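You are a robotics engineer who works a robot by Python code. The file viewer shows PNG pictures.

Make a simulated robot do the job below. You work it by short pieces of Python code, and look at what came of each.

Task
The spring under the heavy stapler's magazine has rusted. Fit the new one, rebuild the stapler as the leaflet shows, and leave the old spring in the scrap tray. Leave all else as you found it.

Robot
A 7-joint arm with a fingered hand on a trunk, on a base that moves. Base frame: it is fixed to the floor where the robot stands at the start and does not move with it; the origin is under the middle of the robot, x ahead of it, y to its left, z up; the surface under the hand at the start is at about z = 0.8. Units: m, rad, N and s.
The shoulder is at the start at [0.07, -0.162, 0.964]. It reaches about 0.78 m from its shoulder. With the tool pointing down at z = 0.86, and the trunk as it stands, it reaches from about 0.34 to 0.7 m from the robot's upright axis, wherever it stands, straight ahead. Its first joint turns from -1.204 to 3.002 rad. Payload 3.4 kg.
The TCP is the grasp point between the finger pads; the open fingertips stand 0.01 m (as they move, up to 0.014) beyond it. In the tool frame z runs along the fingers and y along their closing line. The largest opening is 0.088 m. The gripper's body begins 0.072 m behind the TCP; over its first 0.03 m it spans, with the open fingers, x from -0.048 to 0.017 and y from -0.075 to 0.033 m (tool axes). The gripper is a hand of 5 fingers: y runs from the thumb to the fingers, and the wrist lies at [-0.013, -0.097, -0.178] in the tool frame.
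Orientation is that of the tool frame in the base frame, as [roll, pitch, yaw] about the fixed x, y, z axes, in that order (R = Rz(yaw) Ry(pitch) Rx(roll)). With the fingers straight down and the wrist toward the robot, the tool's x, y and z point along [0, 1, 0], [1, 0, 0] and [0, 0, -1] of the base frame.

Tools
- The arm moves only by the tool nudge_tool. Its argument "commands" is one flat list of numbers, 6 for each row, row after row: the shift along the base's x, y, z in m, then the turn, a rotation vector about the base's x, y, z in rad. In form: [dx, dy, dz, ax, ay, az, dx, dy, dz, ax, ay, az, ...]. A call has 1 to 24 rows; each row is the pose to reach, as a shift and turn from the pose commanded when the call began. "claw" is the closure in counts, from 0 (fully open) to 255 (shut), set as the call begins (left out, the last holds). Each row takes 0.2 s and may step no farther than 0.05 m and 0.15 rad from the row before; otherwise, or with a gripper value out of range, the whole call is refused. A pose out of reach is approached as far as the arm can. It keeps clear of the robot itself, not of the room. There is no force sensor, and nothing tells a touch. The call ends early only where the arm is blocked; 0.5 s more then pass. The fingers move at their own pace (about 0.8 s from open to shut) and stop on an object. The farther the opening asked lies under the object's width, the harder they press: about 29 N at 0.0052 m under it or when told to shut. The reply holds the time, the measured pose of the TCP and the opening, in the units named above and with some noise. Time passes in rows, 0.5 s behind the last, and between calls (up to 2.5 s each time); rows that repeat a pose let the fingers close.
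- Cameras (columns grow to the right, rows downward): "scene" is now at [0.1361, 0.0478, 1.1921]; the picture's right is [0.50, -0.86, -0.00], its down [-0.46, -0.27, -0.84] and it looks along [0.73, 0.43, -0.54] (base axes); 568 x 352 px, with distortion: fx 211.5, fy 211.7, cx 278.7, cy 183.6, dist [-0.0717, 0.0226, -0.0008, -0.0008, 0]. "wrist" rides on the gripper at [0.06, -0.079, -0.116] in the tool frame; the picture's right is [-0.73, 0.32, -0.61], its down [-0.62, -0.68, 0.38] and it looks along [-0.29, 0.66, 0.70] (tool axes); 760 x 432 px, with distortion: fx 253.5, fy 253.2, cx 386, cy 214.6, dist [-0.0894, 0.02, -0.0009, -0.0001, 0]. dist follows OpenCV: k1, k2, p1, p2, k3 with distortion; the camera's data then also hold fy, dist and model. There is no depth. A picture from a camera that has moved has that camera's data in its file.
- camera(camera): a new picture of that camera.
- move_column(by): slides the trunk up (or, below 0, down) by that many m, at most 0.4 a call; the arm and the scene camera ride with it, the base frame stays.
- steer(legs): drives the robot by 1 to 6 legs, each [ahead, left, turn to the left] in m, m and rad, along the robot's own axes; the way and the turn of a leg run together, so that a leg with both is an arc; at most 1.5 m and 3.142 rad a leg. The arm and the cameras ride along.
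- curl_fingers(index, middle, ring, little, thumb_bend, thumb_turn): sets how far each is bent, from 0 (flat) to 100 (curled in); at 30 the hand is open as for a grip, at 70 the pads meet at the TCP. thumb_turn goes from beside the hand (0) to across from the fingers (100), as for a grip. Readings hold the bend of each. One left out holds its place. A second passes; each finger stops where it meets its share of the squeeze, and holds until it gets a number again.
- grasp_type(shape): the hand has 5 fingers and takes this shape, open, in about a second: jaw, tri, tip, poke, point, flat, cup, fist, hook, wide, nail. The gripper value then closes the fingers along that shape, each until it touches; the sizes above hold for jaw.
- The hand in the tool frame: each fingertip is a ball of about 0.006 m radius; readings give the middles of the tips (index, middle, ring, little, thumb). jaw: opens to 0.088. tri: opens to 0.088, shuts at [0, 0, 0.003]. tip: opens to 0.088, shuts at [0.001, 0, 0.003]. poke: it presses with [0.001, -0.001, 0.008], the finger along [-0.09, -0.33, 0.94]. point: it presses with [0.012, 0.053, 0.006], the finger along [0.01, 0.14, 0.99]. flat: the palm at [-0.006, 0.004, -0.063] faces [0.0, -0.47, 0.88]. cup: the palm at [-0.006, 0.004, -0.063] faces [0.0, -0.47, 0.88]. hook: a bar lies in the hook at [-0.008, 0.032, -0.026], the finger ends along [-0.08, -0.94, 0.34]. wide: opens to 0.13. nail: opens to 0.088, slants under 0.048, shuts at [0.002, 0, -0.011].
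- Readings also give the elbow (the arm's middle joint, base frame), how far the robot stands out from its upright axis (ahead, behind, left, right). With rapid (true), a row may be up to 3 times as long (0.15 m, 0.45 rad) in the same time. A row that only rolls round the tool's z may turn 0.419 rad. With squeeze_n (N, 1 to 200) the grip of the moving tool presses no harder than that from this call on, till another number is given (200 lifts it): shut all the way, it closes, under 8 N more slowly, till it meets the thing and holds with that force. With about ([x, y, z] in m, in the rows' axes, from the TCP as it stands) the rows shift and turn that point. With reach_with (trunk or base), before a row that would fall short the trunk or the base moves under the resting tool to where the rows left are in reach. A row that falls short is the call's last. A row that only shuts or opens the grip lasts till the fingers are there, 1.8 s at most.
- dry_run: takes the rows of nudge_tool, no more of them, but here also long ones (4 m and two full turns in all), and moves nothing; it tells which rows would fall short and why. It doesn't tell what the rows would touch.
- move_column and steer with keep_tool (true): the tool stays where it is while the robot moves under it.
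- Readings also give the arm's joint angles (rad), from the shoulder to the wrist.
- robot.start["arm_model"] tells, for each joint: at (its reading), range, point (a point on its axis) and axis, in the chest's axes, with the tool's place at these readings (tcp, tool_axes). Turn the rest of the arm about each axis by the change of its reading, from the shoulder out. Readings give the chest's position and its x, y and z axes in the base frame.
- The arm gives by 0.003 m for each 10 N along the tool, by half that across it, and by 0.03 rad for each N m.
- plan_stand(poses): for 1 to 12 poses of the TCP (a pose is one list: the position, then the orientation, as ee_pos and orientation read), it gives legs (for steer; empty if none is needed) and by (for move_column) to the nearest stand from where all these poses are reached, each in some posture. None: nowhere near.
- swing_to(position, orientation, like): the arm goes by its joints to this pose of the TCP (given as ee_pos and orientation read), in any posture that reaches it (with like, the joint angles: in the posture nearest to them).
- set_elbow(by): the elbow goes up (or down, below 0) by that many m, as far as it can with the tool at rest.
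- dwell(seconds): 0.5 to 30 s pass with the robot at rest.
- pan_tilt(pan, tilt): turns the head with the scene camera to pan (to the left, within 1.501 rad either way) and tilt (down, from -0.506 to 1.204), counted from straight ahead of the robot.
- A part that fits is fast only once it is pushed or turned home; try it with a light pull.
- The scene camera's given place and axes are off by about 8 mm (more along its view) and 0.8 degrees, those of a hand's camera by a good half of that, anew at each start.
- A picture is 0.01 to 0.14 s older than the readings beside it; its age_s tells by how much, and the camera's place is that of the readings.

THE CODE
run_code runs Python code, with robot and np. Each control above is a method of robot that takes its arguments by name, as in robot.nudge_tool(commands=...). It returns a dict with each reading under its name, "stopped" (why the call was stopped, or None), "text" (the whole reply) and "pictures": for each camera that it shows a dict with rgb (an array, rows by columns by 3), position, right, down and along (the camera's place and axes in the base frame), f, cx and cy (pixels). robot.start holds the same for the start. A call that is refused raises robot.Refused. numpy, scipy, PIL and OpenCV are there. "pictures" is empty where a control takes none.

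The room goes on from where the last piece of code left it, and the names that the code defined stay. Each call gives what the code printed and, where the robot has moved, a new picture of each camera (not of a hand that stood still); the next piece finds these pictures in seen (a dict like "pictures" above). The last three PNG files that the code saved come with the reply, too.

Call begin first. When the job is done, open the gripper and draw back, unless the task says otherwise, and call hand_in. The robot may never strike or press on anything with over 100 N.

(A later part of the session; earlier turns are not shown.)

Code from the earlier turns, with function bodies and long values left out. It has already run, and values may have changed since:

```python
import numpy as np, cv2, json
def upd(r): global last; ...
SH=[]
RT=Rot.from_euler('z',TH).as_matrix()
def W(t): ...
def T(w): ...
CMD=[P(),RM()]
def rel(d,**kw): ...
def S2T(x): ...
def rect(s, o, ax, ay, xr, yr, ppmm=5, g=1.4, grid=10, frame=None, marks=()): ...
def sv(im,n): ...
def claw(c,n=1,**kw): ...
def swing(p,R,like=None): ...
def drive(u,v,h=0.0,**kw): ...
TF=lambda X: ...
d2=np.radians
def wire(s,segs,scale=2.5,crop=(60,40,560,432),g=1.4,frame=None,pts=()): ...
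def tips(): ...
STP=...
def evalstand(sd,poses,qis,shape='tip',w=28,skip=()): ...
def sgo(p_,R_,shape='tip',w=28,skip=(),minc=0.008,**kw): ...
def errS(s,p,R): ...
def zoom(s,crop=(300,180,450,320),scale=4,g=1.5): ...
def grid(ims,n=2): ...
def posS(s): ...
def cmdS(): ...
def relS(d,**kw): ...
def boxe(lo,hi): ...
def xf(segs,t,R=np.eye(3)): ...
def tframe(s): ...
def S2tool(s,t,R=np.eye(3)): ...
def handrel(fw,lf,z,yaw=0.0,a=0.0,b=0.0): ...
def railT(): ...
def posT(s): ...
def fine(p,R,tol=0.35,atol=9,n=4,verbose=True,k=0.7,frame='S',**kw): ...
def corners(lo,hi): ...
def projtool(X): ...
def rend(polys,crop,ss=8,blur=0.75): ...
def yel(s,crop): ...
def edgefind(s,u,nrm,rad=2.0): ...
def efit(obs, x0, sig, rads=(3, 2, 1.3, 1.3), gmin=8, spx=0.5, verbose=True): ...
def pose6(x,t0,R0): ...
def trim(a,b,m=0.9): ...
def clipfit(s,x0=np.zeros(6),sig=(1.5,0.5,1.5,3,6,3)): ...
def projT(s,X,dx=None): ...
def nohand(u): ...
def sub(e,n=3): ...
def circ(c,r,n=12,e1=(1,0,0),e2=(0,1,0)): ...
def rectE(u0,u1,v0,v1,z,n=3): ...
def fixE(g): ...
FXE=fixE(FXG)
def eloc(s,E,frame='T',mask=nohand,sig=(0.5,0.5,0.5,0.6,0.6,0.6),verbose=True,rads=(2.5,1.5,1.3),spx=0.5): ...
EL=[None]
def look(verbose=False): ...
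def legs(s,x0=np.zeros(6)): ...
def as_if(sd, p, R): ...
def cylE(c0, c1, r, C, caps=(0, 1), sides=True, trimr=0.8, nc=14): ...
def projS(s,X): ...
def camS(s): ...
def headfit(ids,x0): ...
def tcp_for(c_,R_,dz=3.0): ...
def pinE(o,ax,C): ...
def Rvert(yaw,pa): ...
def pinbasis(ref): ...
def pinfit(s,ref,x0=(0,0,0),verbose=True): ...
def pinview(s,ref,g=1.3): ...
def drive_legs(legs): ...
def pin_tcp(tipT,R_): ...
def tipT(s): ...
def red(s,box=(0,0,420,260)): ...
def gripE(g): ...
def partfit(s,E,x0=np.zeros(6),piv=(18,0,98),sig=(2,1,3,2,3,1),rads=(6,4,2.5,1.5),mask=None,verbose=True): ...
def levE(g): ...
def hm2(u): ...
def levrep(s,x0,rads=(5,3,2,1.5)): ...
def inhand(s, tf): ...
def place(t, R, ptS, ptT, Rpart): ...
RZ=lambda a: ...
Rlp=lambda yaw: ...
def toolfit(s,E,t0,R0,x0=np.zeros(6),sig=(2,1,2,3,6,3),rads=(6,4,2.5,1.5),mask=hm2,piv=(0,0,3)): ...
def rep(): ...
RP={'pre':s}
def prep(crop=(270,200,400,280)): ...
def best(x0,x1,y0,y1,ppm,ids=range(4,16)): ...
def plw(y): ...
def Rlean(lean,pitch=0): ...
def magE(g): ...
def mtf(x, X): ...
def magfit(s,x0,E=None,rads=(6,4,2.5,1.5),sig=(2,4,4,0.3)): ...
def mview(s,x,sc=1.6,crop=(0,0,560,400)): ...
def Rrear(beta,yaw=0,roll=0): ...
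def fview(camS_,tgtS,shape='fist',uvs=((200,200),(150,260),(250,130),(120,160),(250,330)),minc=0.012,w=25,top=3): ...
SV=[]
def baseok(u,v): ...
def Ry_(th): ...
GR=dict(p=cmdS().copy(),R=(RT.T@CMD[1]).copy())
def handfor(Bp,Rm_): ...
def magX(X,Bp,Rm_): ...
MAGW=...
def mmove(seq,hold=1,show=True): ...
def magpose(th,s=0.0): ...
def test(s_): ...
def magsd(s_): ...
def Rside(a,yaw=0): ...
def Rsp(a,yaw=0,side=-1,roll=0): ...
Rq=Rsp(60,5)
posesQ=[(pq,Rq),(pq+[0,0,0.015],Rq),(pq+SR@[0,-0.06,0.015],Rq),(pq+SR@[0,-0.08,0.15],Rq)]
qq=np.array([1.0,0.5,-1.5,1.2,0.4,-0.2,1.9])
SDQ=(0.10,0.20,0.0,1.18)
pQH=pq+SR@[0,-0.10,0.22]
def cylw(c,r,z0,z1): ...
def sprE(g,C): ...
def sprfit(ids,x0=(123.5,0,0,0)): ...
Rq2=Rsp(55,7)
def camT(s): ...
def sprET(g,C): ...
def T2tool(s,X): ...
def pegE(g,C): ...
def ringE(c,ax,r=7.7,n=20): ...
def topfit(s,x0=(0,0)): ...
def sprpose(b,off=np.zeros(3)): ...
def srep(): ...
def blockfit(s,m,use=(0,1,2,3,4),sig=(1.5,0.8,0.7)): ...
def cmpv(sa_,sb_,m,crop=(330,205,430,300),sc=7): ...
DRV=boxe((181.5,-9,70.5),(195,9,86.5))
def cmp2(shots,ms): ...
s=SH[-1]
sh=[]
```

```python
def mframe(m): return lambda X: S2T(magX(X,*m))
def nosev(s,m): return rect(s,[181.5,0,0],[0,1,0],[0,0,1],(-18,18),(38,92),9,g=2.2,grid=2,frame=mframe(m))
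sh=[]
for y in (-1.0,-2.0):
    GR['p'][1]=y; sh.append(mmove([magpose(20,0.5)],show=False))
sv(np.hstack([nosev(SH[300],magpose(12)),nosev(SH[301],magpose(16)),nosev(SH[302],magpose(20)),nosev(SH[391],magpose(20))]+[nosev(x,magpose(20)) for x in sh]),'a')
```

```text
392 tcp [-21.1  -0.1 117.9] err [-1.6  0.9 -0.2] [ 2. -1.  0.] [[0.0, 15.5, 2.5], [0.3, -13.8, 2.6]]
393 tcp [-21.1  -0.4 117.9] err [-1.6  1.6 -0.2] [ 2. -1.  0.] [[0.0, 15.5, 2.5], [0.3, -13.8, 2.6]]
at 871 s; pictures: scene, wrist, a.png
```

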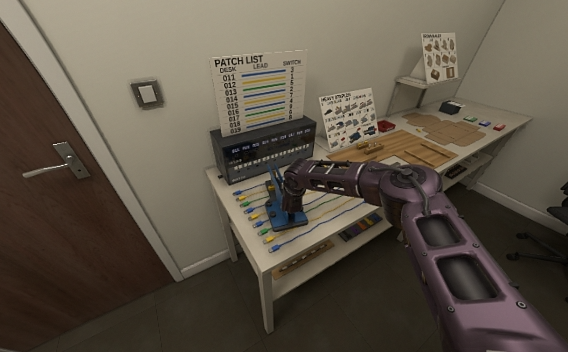

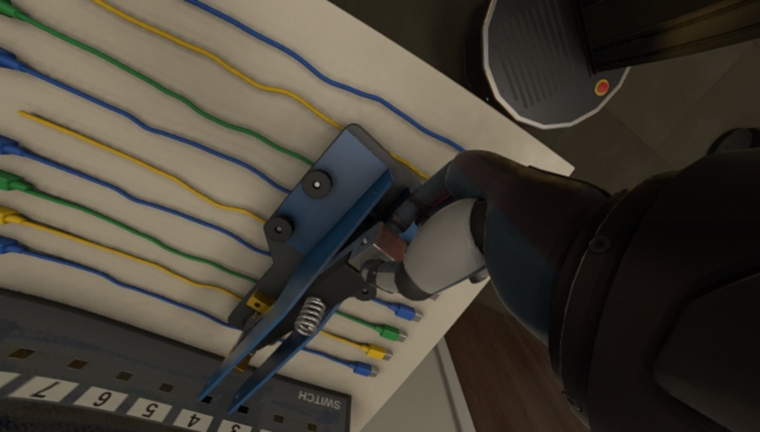

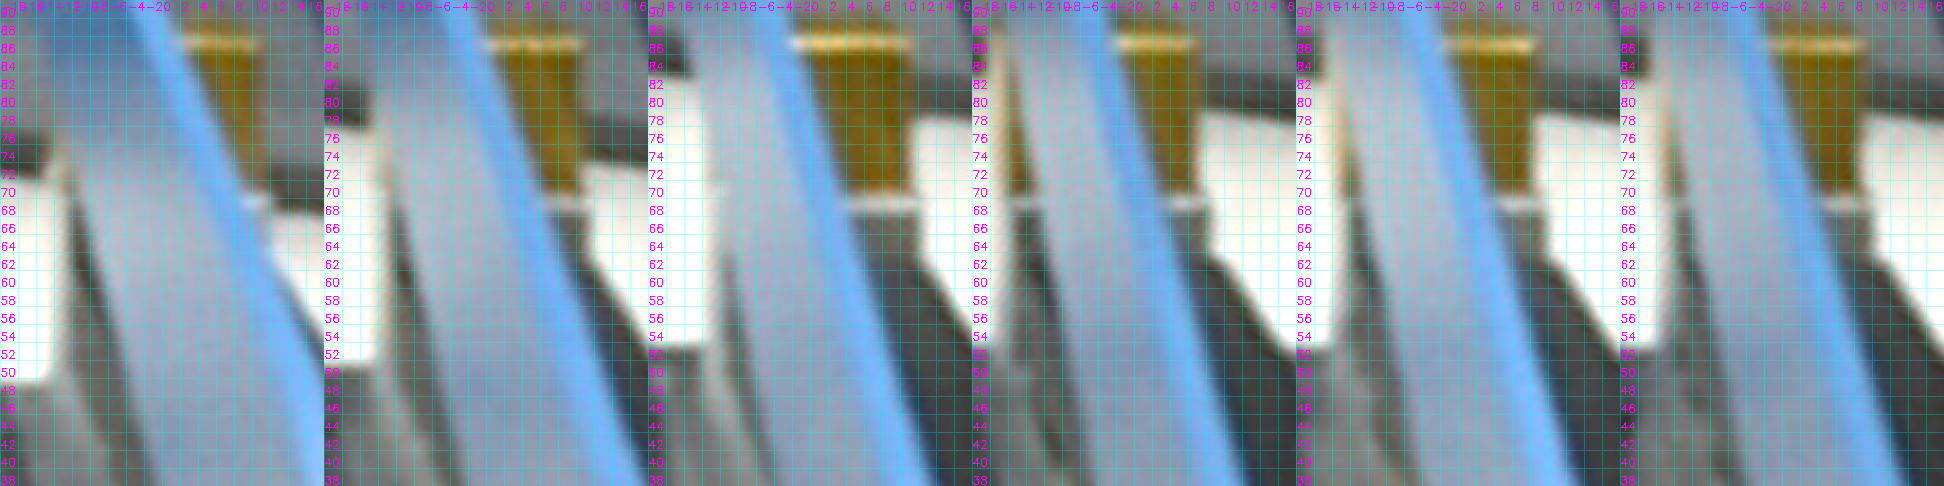

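```python
def nosey(s,m):
    im=rect(s,[181.5,0,0],[0,1,0],[0,0,1],(5,16),(72,77),10,g=1.5,grid=0,frame=mframe(m)).astype(float)[...,2].mean(0)
    lo,hi=im[:8].min(),im[-15:].max(); k=np.argmax(im>(lo+hi)/2); return 5+k/10
print([nosey(SH[i],magpose(20)) for i in (302,386,387,391,392,393)])
sh=[]
for y in (-2.8,-3.5,-4.2,-4.9):
    GR['p'][1]=y; s=mmove([magpose(20,0.5)],show=False); sh.append(s); ny=nosey(s,magpose(20)); print(ny)
    if ny>=nosey(SH[302],magpose(20))-1.0: break
sv(cmp2([SH[302],sh[-1]],[magpose(20)]*2),'a')
```

```text
[np.float64(11.1), np.float64(14.1), np.float64(13.3), np.float64(6.9), np.float64(8.3), np.float64(8.6)]
394 tcp [-21.1  -0.1 118. ] err [-1.7  2.7 -0.1] [ 4. -1. -1.] [[1.8, 15.0, 3.3], [0.3, -13.8, 2.6]]
9.1
395 tcp [-20.7  -0.6 118.3] err [-1.3  2.9  0.2] [ 5. -1. -0.] [[1.8, 15.0, 3.3], [0.3, -13.8, 2.6]]
9.0
396 tcp [-21.   -0.9 118.2] err [-1.6  3.3  0.1] [ 5. -1.  0.] [[1.8, 15.0, 3.3], [0.3, -13.8, 2.6]]
9.3
397 tcp [-21.   -1.7 118.3] err [-1.5  3.2  0.2] [ 5. -1.  1.] [[1.8, 15.0, 3.3], [0.3, -13.8, 2.6]]
12.1
at 873 s; pictures: scene, wrist, a.png
```

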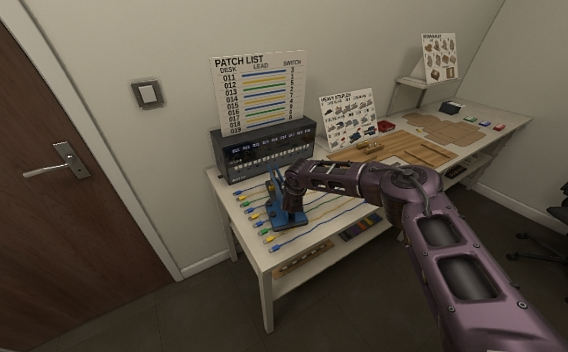

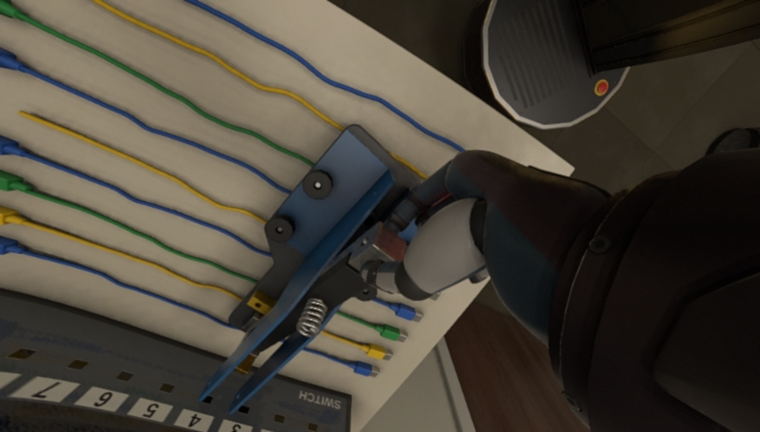

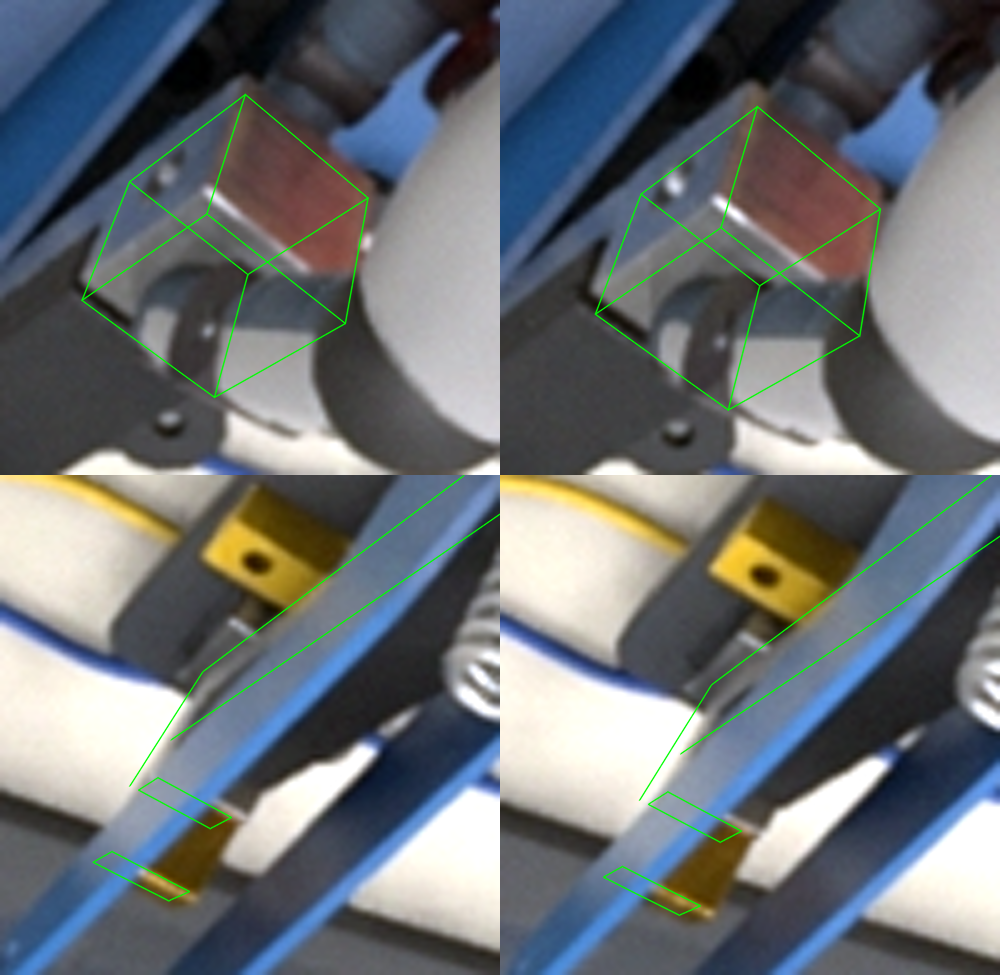

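```python
GR['p'][1]=-1.8; s=mmove([magpose(20,0.5)],show=False); print(nosey(s,magpose(20)))
s1=mmove([magpose(t,0.5) for t in (19,18,17,16)],show=False); print(nosey(s1,magpose(16)))
GR['p'][1]=-1.0
s2=mmove([magpose(t,0.5) for t in (15,14,13,12)],show=False)
sv(cmp2([SH[301],s1,SH[300],s2],[magpose(16)]*2+[magpose(12)]*2),'a')
sv(np.hstack([nosev(SH[301],magpose(16)),nosev(s1,magpose(16)),nosev(SH[300],magpose(12)),nosev(s2,magpose(12))]),'b')
```

```text
398 tcp [-21.   -1.1 118.2] err [-1.5  0.7  0.1] [ 3. -2. -0.] [[1.8, 14.3, 2.9], [1.7, -13.6, 2.1]]
12.6
399 tcp [-26.   -0.8 103.3] err [-1.6  1.   0.3] [ 1. -0. -2.] [[0.1, 15.2, 2.9], [1.7, -13.6, 2.1]]
5.0
400 tcp [-29.9  -0.3  88.7] err [-1.2  0.7  0.5] [-4.  1. -1.] [[0.1, 15.2, 2.9], [0.0, -13.5, 1.7]]
at 877 s; pictures: scene, wrist, a.png, b.png
```

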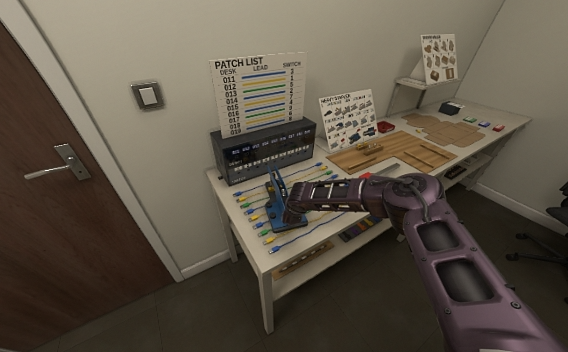

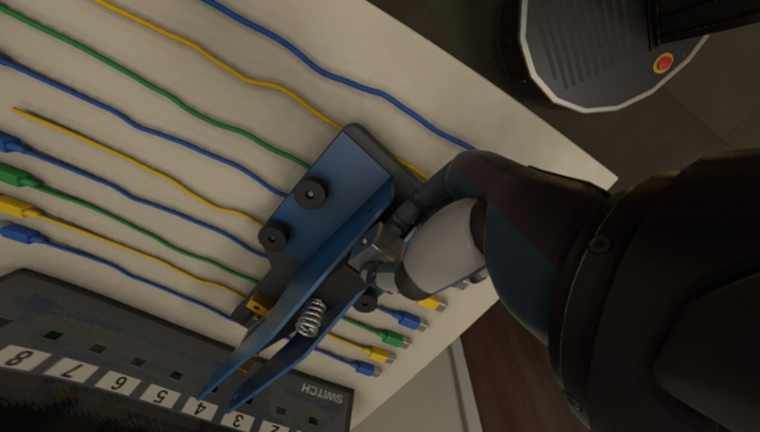

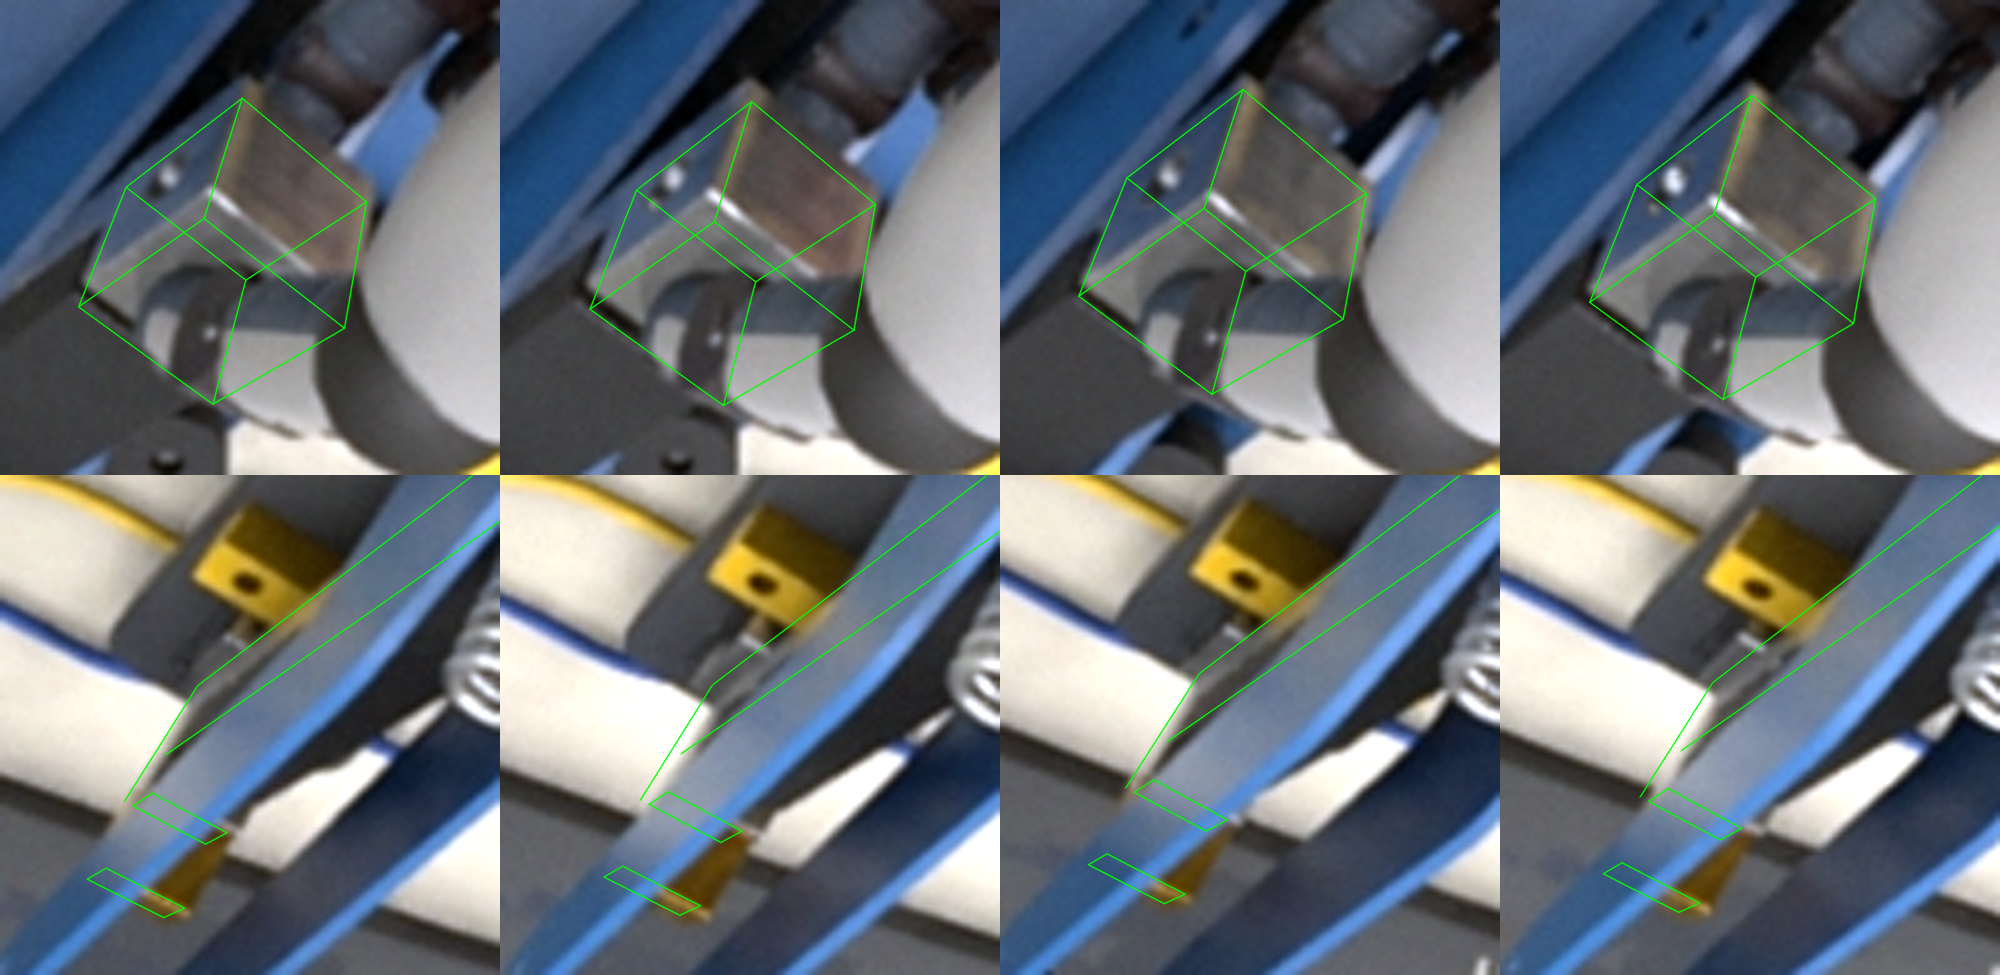

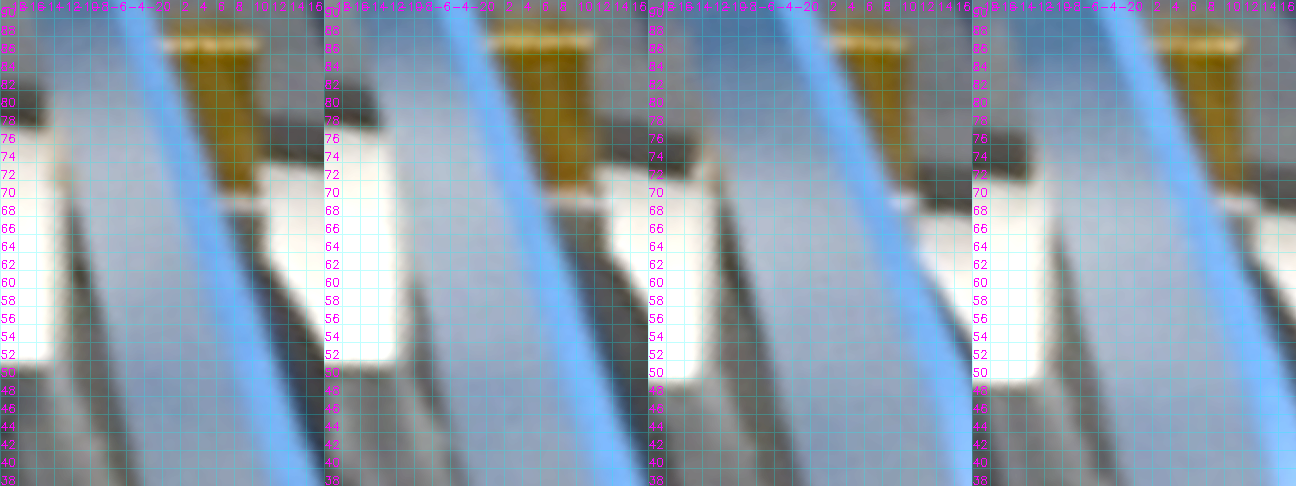

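```python
GR['p'][1]=-0.3
s1=mmove([magpose(t,0.5) for t in (11,10,9,8,7,6,5,4)],show=False)
s2=mmove([magpose(t,0.5) for t in (3.3,2.7,2.1,1.5)],show=False)
sv(cmp2([SH[298],s1,SH[297],s2],[magpose(4)]*2+[magpose(1.5)]*2),'a')
```

```text
401 tcp [-35.7   0.3  65.2] err [-1.7  0.6 -0.3] [-2.  3. -1.] [[0.1, 15.2, 2.9], [0.0, -13.5, 1.7]]
402 tcp [-35.9   0.5  58.1] err [-0.9  0.8 -0.2] [ 2.  2. -3.] [[0.1, 15.2, 2.9], [0.0, -13.5, 1.7]]
at 880 s; pictures: scene, wrist, a.png
```

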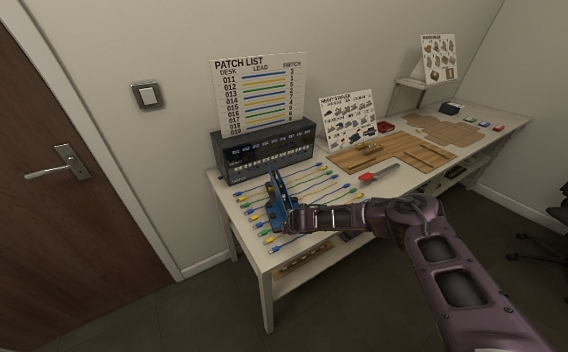

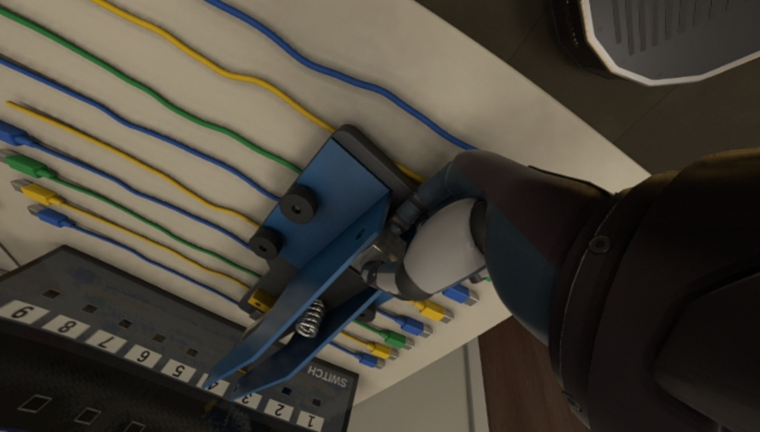

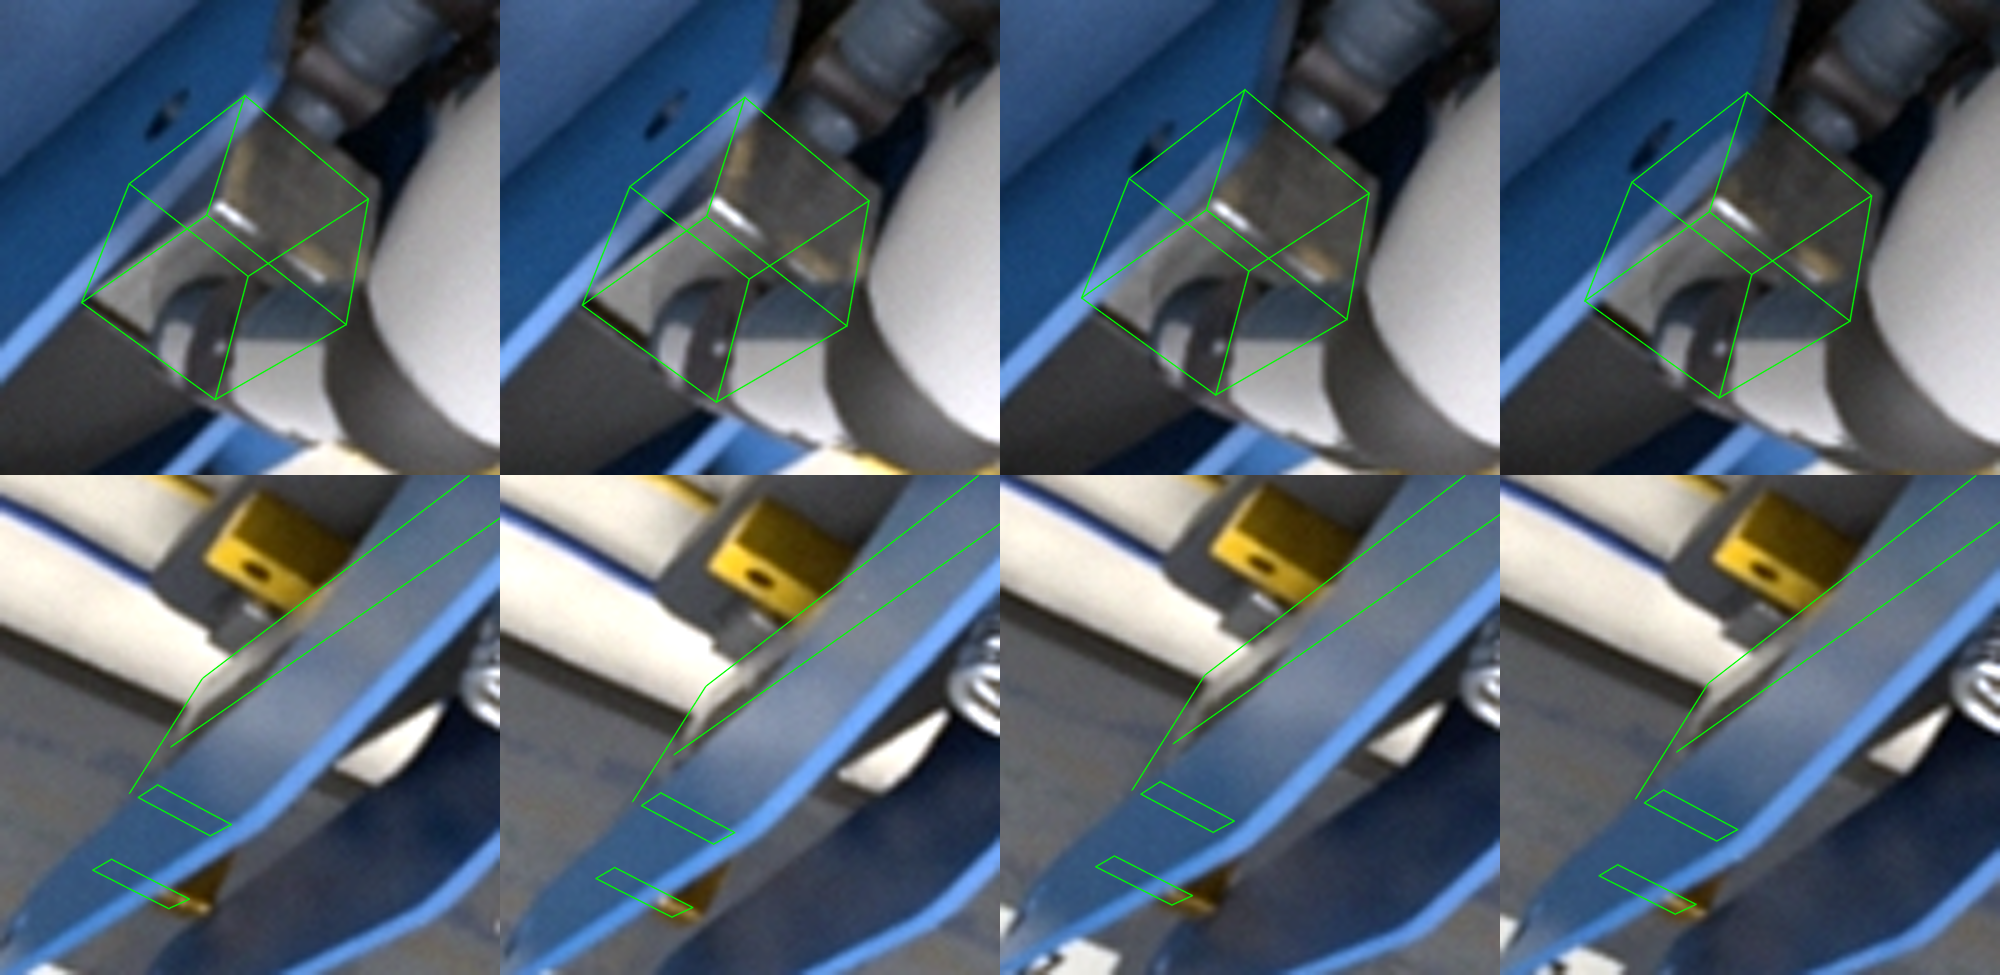

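```python
s1=mmove([magpose(t,0.5) for t in (1,0.5,0)],show=False)
relS([0,0,-2],step=0.001,hold=2,quiet=True); s=look(); print(posS(s).round(1),cmdS().round(1)); tips()
relS([0,0,1.5],step=0.001,hold=1,quiet=True)
claw(160,4); s2=look(); tips()
sv(cmp2([SH[296],s1,SH[295],s2],[magpose(0)]*4),'a')
relS([-35,0,1],step=0.006); s=look()
```

```text
403 tcp [-36.6   1.1  54.1] err [-1.2  1.4  0.3] [-0.  1. -3.] [[0.1, 15.2, 2.9], [0.0, -13.5, 1.7]]
[-36.9   1.3  53. ] [-35.4  -0.3  51.9]
w 0.0197 tips [[0.4, 14.0, 2.1], [-6.8, -1.9, -48.4], [-20.9, -3.9, -54.7], [-31.5, -6.1, -59.4], [0.0, -15.2, 2.0]]
w 0.0357 tips [[-0.3, 22.2, 2.9], [-7.1, -2.9, -40.5], [-21.8, -6.1, -46.6], [-29.0, -7.0, -51.8], [-0.6, -22.9, 2.0]]
at T [0.4857 0.2596 0.8541] err mm(T) [-1.   1.5 -0.3] ang [ 0.001  0.002 -0.002] w 0.0357 q [1.393, 0.412, -2.068, 1.531, 0.543, -0.737, -1.644]
at 886 s; pictures: scene, wrist, a.png
```

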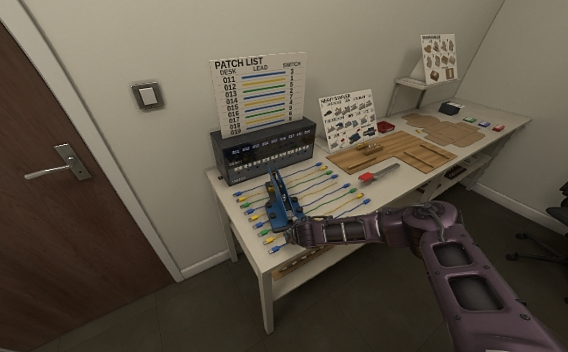

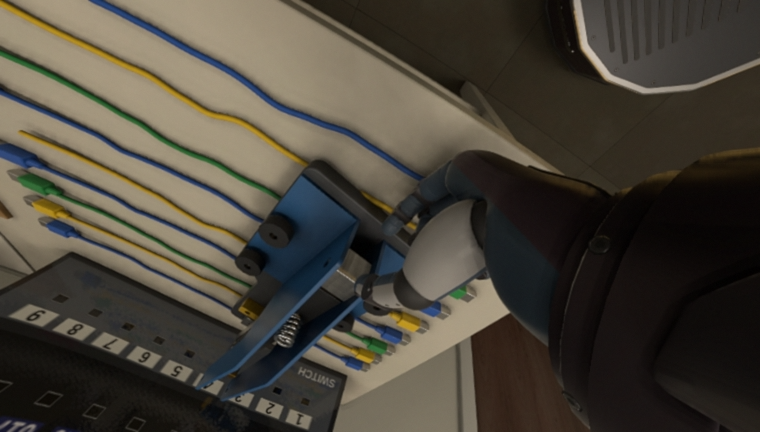

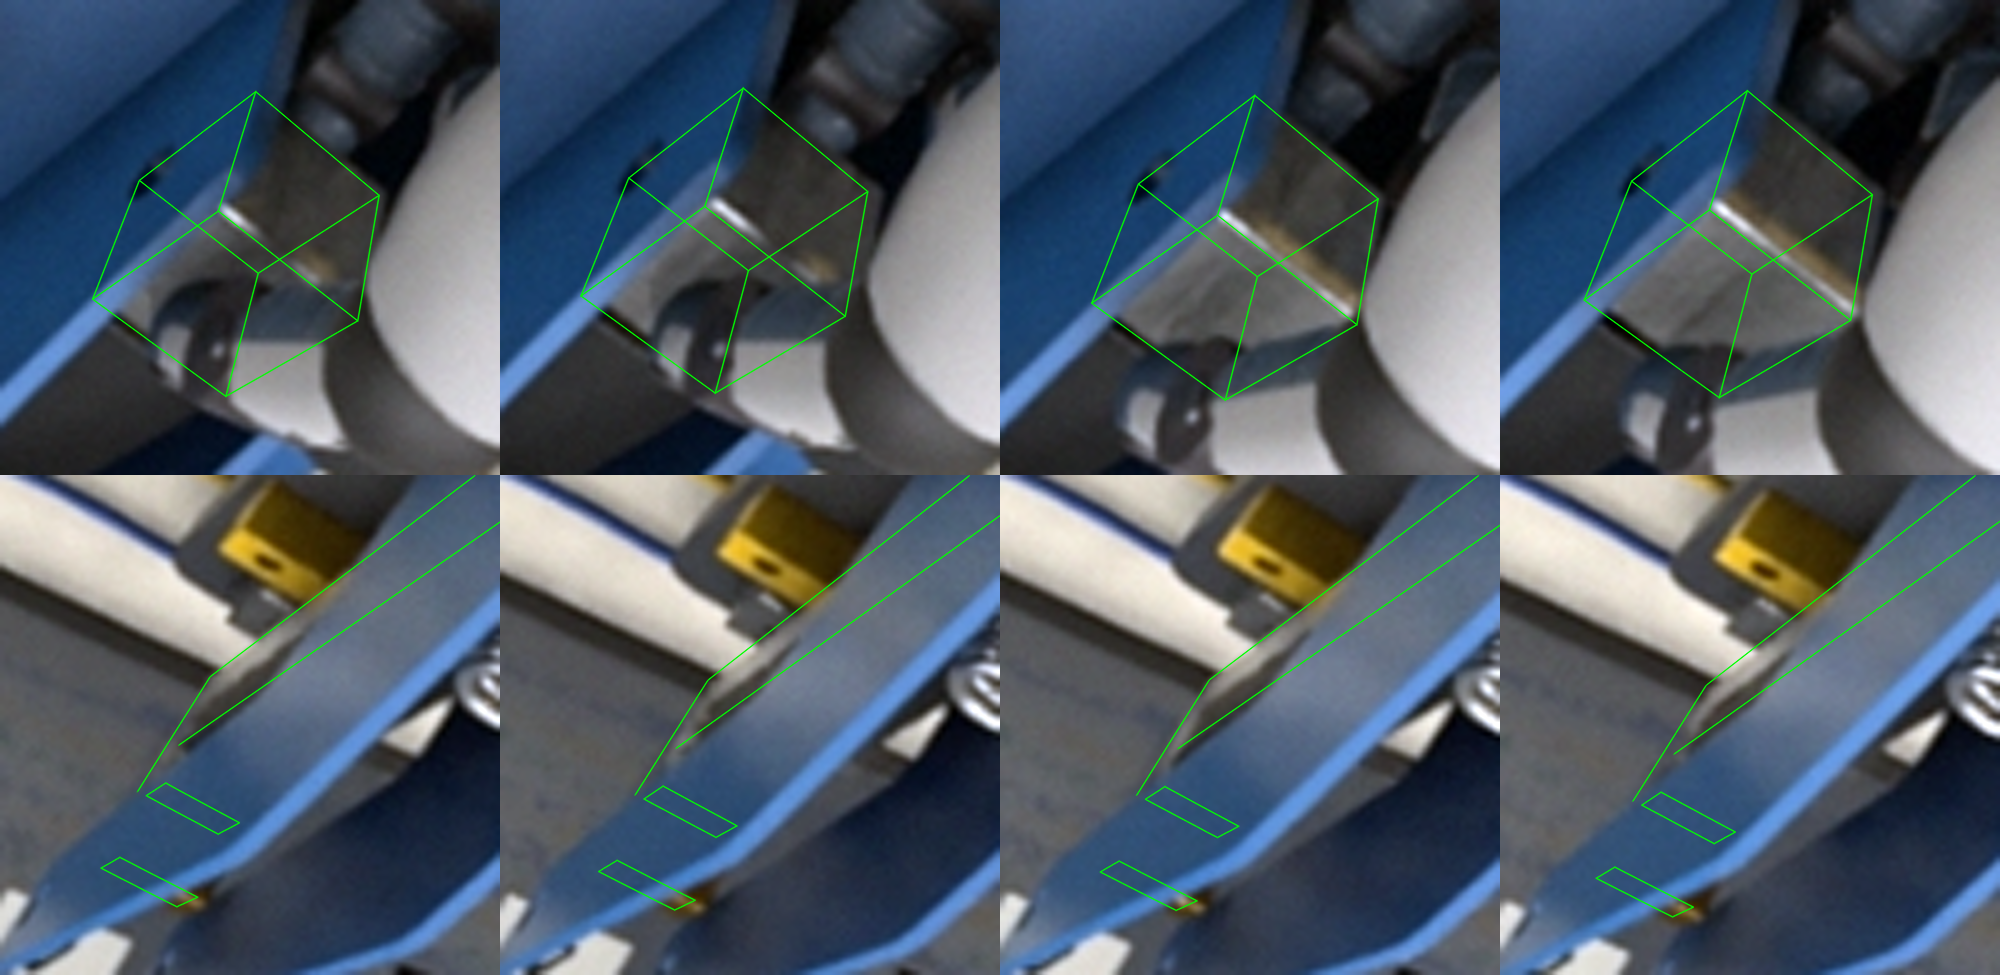

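```python
STP['mag']=magsd(0)
relS([-40,0,30],step=0.015); sgo(tcp_for([-170,0,230],Rrear(20)),Rrear(20),w=40); s=look()
upd(robot.grasp_type(shape='fist'))
drive(-0.01,0.61,0.0)
m,qs=evalstand(SDQ,posesQ+[(pQH,Rq)],[qq]); p,R=as_if(SDQ,pQH,Rq); swing(p,R,like=qs[-1])
drive(*SDQ[:3]); upd(robot.pan_tilt(pan=0.1,tilt=0.72))
sgo(S2T([120,-130,130]),Rq2,'fist')
o=fview([125,-135,65],[140,0,40],top=1,minc=0.012)[0]
sgo(o[1],o[2],'fist',hold=1); s=look(); print(s['id'],s['n']); SV.append(s['id'])
sv(np.vstack([rect(SH[i],[0,-11,0],[1,0,0],[0,0,1],(85,225),(12,92),8,g=2.2,grid=5) for i in (287,s['id'])]),'a')
```

```text
at T [0.4459 0.2702 0.8842] err mm(T) [-2.1  1.8 -0.2] ang [ 0.002  0.002 -0.002] w 0.0357 q [1.468, 0.518, -2.079, 1.796, 0.503, -0.869, -1.573]
at T [0.3869 0.2854 1.0303] err mm(T) [-0.8  0.8 -0.7] ang [-0.001  0.001  0.   ] w 0.0357 q [1.906, 0.665, -2.037, 2.185, 1.037, -1.049, -1.724]
base [-0.013  0.616 -0.003] stopped None tcp [0.4981 0.5412 1.0309]
swung [0.535  0.5218 1.0573] [-0.1715 -1.764  -1.2   ] [1.358, 1.051, -1.511, 1.969, 0.86, -0.407, 1.855] elbow [0.2291 0.1941 1.1624]
base [ 0.099  0.189 -0.007] stopped None tcp [0.6457 0.1035 1.0581]
at T [0.6371 0.0826 0.9308] err mm(T) [-0.5 -1.5  0.8] ang [0.003 0.001 0.001] w 0.0001 q [1.072, 1.007, -1.511, 1.796, 0.67, -0.22, 1.775]
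[125, -135, 65] [227. -29. 121.] [ 0.81  0.22 -0.64  0.58 -0.41  0.95  0.58] -1.1 (120, 160) (np.float64(0.01285315298471355), 'plR') 0.33
at T [0.7661 0.1532 0.9226] err mm(T) [-0.7 -1.3  2. ] ang [0.001 0.006 0.004] w 0.0001 q [0.785, 0.239, -0.63, 0.649, -0.419, 0.918, 0.604]
408 26
at 906 s; pictures: scene, wrist, a.png
```

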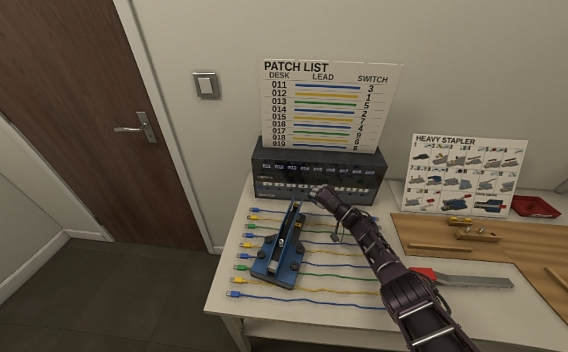

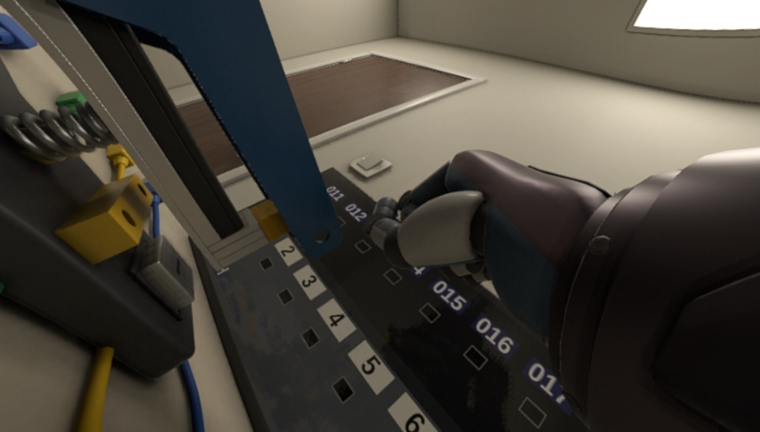

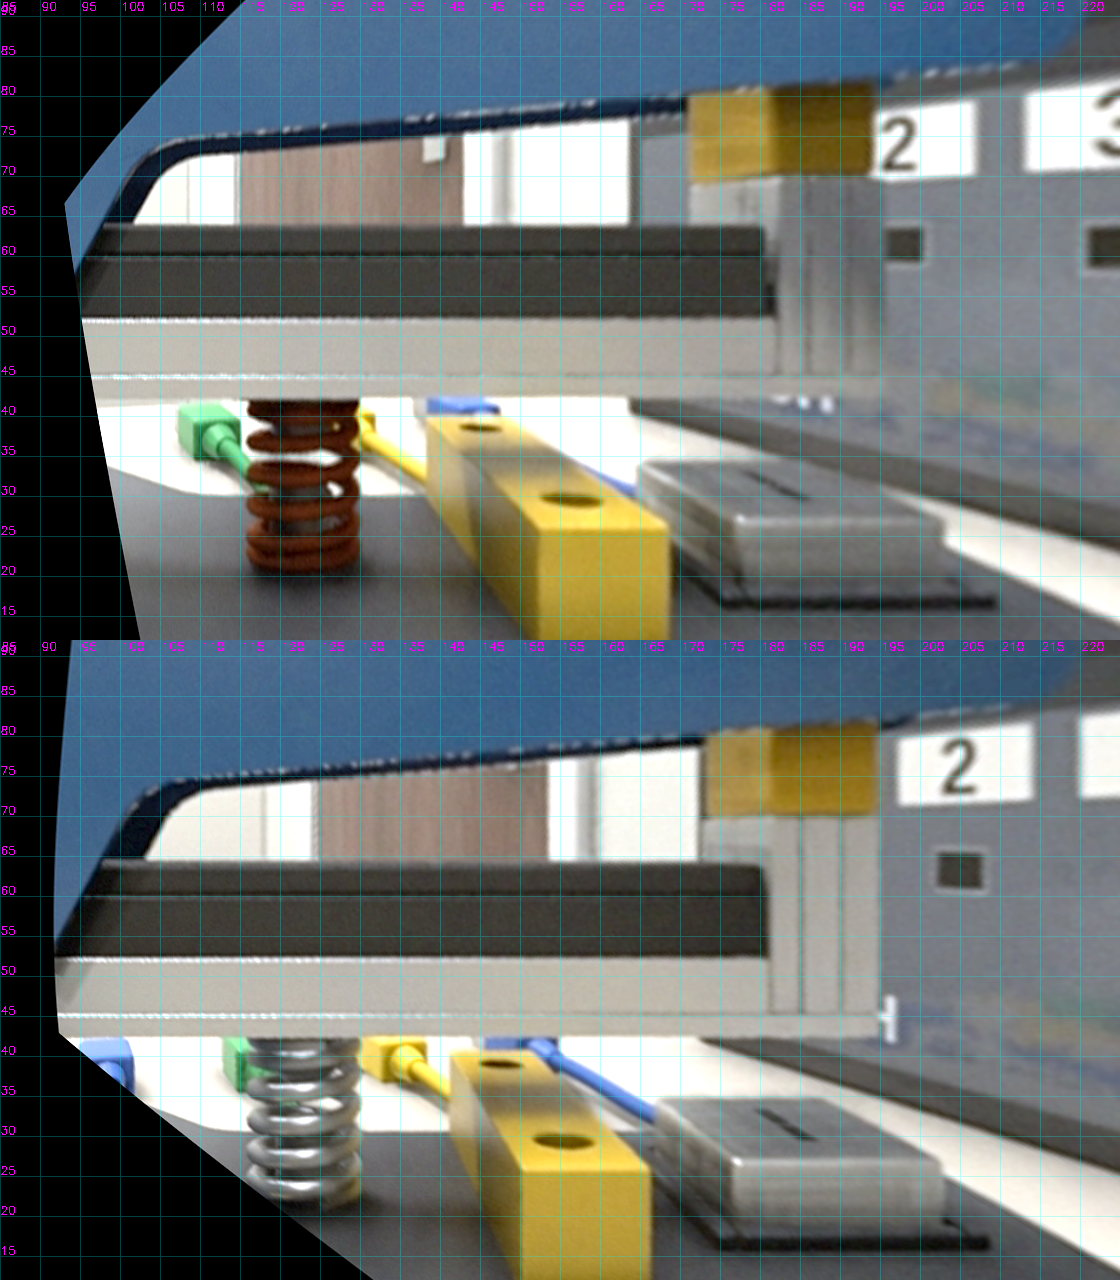

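```python
sgo(T(CMD[0])+[-0.03,-0.04,0.09],RT.T@CMD[1],'fist')
p,R=handrel(0.50,-0.17,1.04,0.3); sgo(p,R,'fist')
upd(robot.grasp_type(shape='tip')); claw(170,squeeze_n=20)
SDP=(0.12,-0.2,-0.15,1.2)
drive(*SDP[:3]); upd(robot.pan_tilt(pan=0.0,tilt=0.72))
PA0=np.array([np.sqrt(.5),0,np.sqrt(.5)]); Rh2=Rvert(d2(33),PA0)
def headpose(c,R): return np.array(c)/1000-R@np.array([0.4,-0.6,2.6])/1000
hc=np.array([710.3,-447.3,857.0])
sgo(headpose(hc+[-30,10,70],Rh2),Rh2,w=30); EL[0]=lambda s: eloc(s,FXE,verbose=False)
HI=[]
for d in ([-15,15,35],[-25,-10,25],[-8,8,20]):
    sgo(headpose(hc+d,Rh2),Rh2,w=30,minc=0.003,hold=1,quiet=True); s=look(); HI.append(s['id']); print(s['id'],s['n'])
def hdE(g,C):
    t=np.array([g[0],g[1],g[2]]); ax=np.array([g[3],g[4],57.3]); ax/=np.linalg.norm(ax)
    return np.vstack([cylE(t-ax*12,t-ax*0.3,8,C,caps=(1,),trimr=1.5),cylE(t-ax*25,t-ax*16,3.9,C,caps=())])
def hdfit(ids,x0):
    g=efit([(SH[i],(lambda s:lambda g:projT(s,hdE(g,camT(s)).reshape(-1,3)).reshape(-1,2,2))(SH[i]),nohand) for i in ids],x0,[1,1,1.5,1,1],rads=(2.5,2,1.3),gmin=5); ims=[]
    for i in ids:
        u=projT(SH[i],[g[:3]-[0,0,10]])[0].astype(int); ims.append(wire(SH[i],list(hdE(g,camT(SH[i]))),7,(u[0]-35,u[1]-30,u[0]+35,u[1]+30),g=1.6,frame=TF))
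    return g,ims
gH,ims=hdfit(HI,[710.3,-447.3,862,0,0]); sv(grid(ims,3),'a')
```

```text
at T [0.7371 0.1126 1.0104] err mm(T) [ 0.3 -1.9 -0.2] ang [0.001 0.002 0.002] w 0.0001 q [0.709, 0.543, -0.675, 1.251, -0.419, 0.611, 0.881]
at T [0.5968 0.0147 1.0401] err mm(T) [-1.5 -0.7  0.1] ang [-0.001 -0.002  0.002] w 0.0001 q [2.08, 0.988, -2.142, 2.063, 1.239, -0.864, 0.913]
base [ 0.117 -0.193 -0.144] stopped None tcp [ 0.5902 -0.4345  1.0408]
at T [ 0.679  -0.4356  0.9297] err mm(T) [-1.   0.1  0.6] ang [-0.004 -0.001  0.005] w 0.0298 q [1.681, 0.66, -2.183, 1.861, 0.332, -1.011, 0.857]
409 249
410 267
411 266
fit [ 709.92 -446.81  861.1    -0.13   -0.28] sd [0.67 0.35 0.39 0.9  0.62] n 53 med 0.15
at 924 s; pictures: scene, wrist, a.png
```

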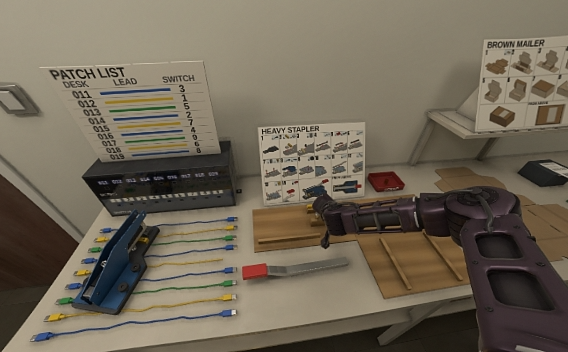

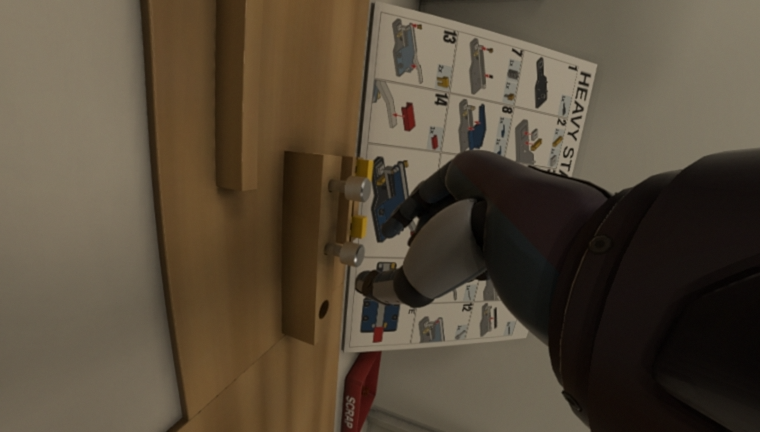

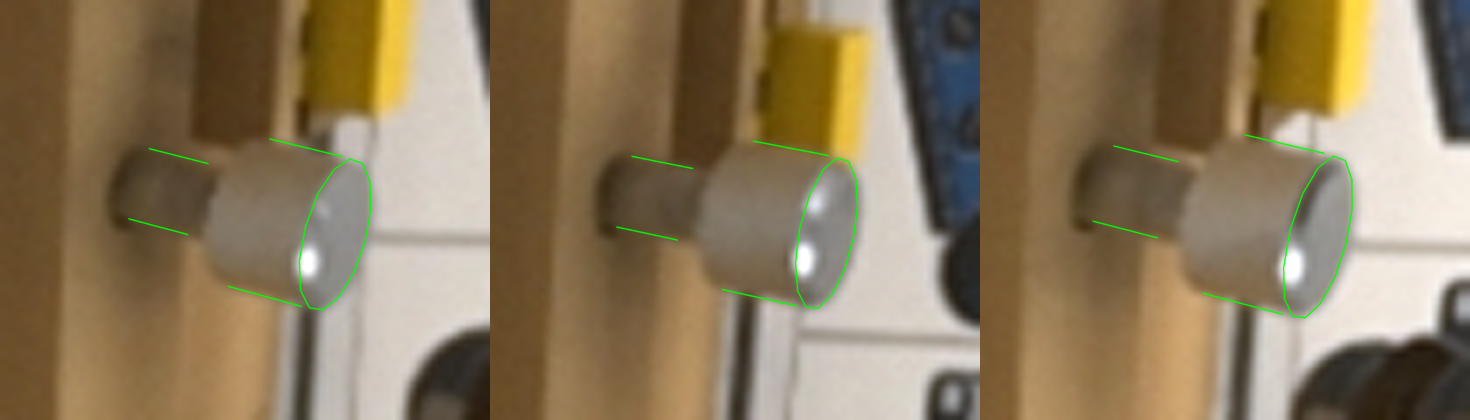

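```python
hc=np.array([710.0,-446.8,856.6]); ph=headpose(hc,Rh2)
s=fine(ph+[-0.002,0.002,0.012],Rh2,frame='T',n=2); s=fine(ph,Rh2,frame='T',n=4,tol=0.3); RP['pick_pre']=s
claw(205,2,squeeze_n=20); claw(255,3); tips(); s=look(); RP['pick0']=s
o_=T2tool(s,[710,-446.9,849.2]); a_=(T2tool(s,[710,-447,829.2])-o_)/20; PINR2=(o_,a_); print(PINR2)
rel([0,0,0.02],step=0.005,quiet=True,hold=1); s1=look(); rel([0,0,0.025],step=0.005,hold=1); s2=look(); RP['pick1']=s2
print(pinfit(s2,PINR2))
sv(np.vstack([pinview(x,PINR2) for x in (s,s1,s2)]),'a')
```

```text
fine 412 n 268 errT [ 0.2   0.73 -0.51] [-1.9 -0.3  5.4]
 fine 413 n 259 errT [-0.27  0.2  -0.17] [-1.9 -1.1  5.8]
 fine 414 n 261 errT [0.04 0.54 0.52] [-1.7 -0.8  6.2]
 fine 415 n 266 errT [0.02 0.32 0.49] [-1.8 -0.8  5.8]
 fine 416 n 253 errT [-0.18 -0.54 -0.29] [-1.7 -0.8  5.9]
 fine 417 n 249 errT [ 0.24 -0.   -0.16] [-1.8 -1.   5.7]
w 0.0135 tips [[0.7, 11.1, 2.4], [-6.8, -2.4, -48.3], [-20.3, -4.1, -54.6], [-31.6, -5.1, -58.8], [0.8, -11.0, 2.3]]
(array([ 5.7851, -0.8598,  7.8593]), array([ 0.7056, -0.003 ,  0.7086]))
at T [ 0.7098 -0.4451  0.9031] err mm(T) [ 0.2  0.  -0.6] ang [-0.002 -0.001  0.005] w 0.0135 q [1.623, 0.611, -2.168, 1.682, 0.333, -0.897, 0.831]
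fit [ 0.86 -1.79  0.02] sd [0.15 0.39 1.  ] n 54 med 0.11
(array([ 6.1412, -0.1492,  7.5399]), array([ 0.6929, -0.0289,  0.7204]))
at 932 s; pictures: scene, wrist, a.png
```

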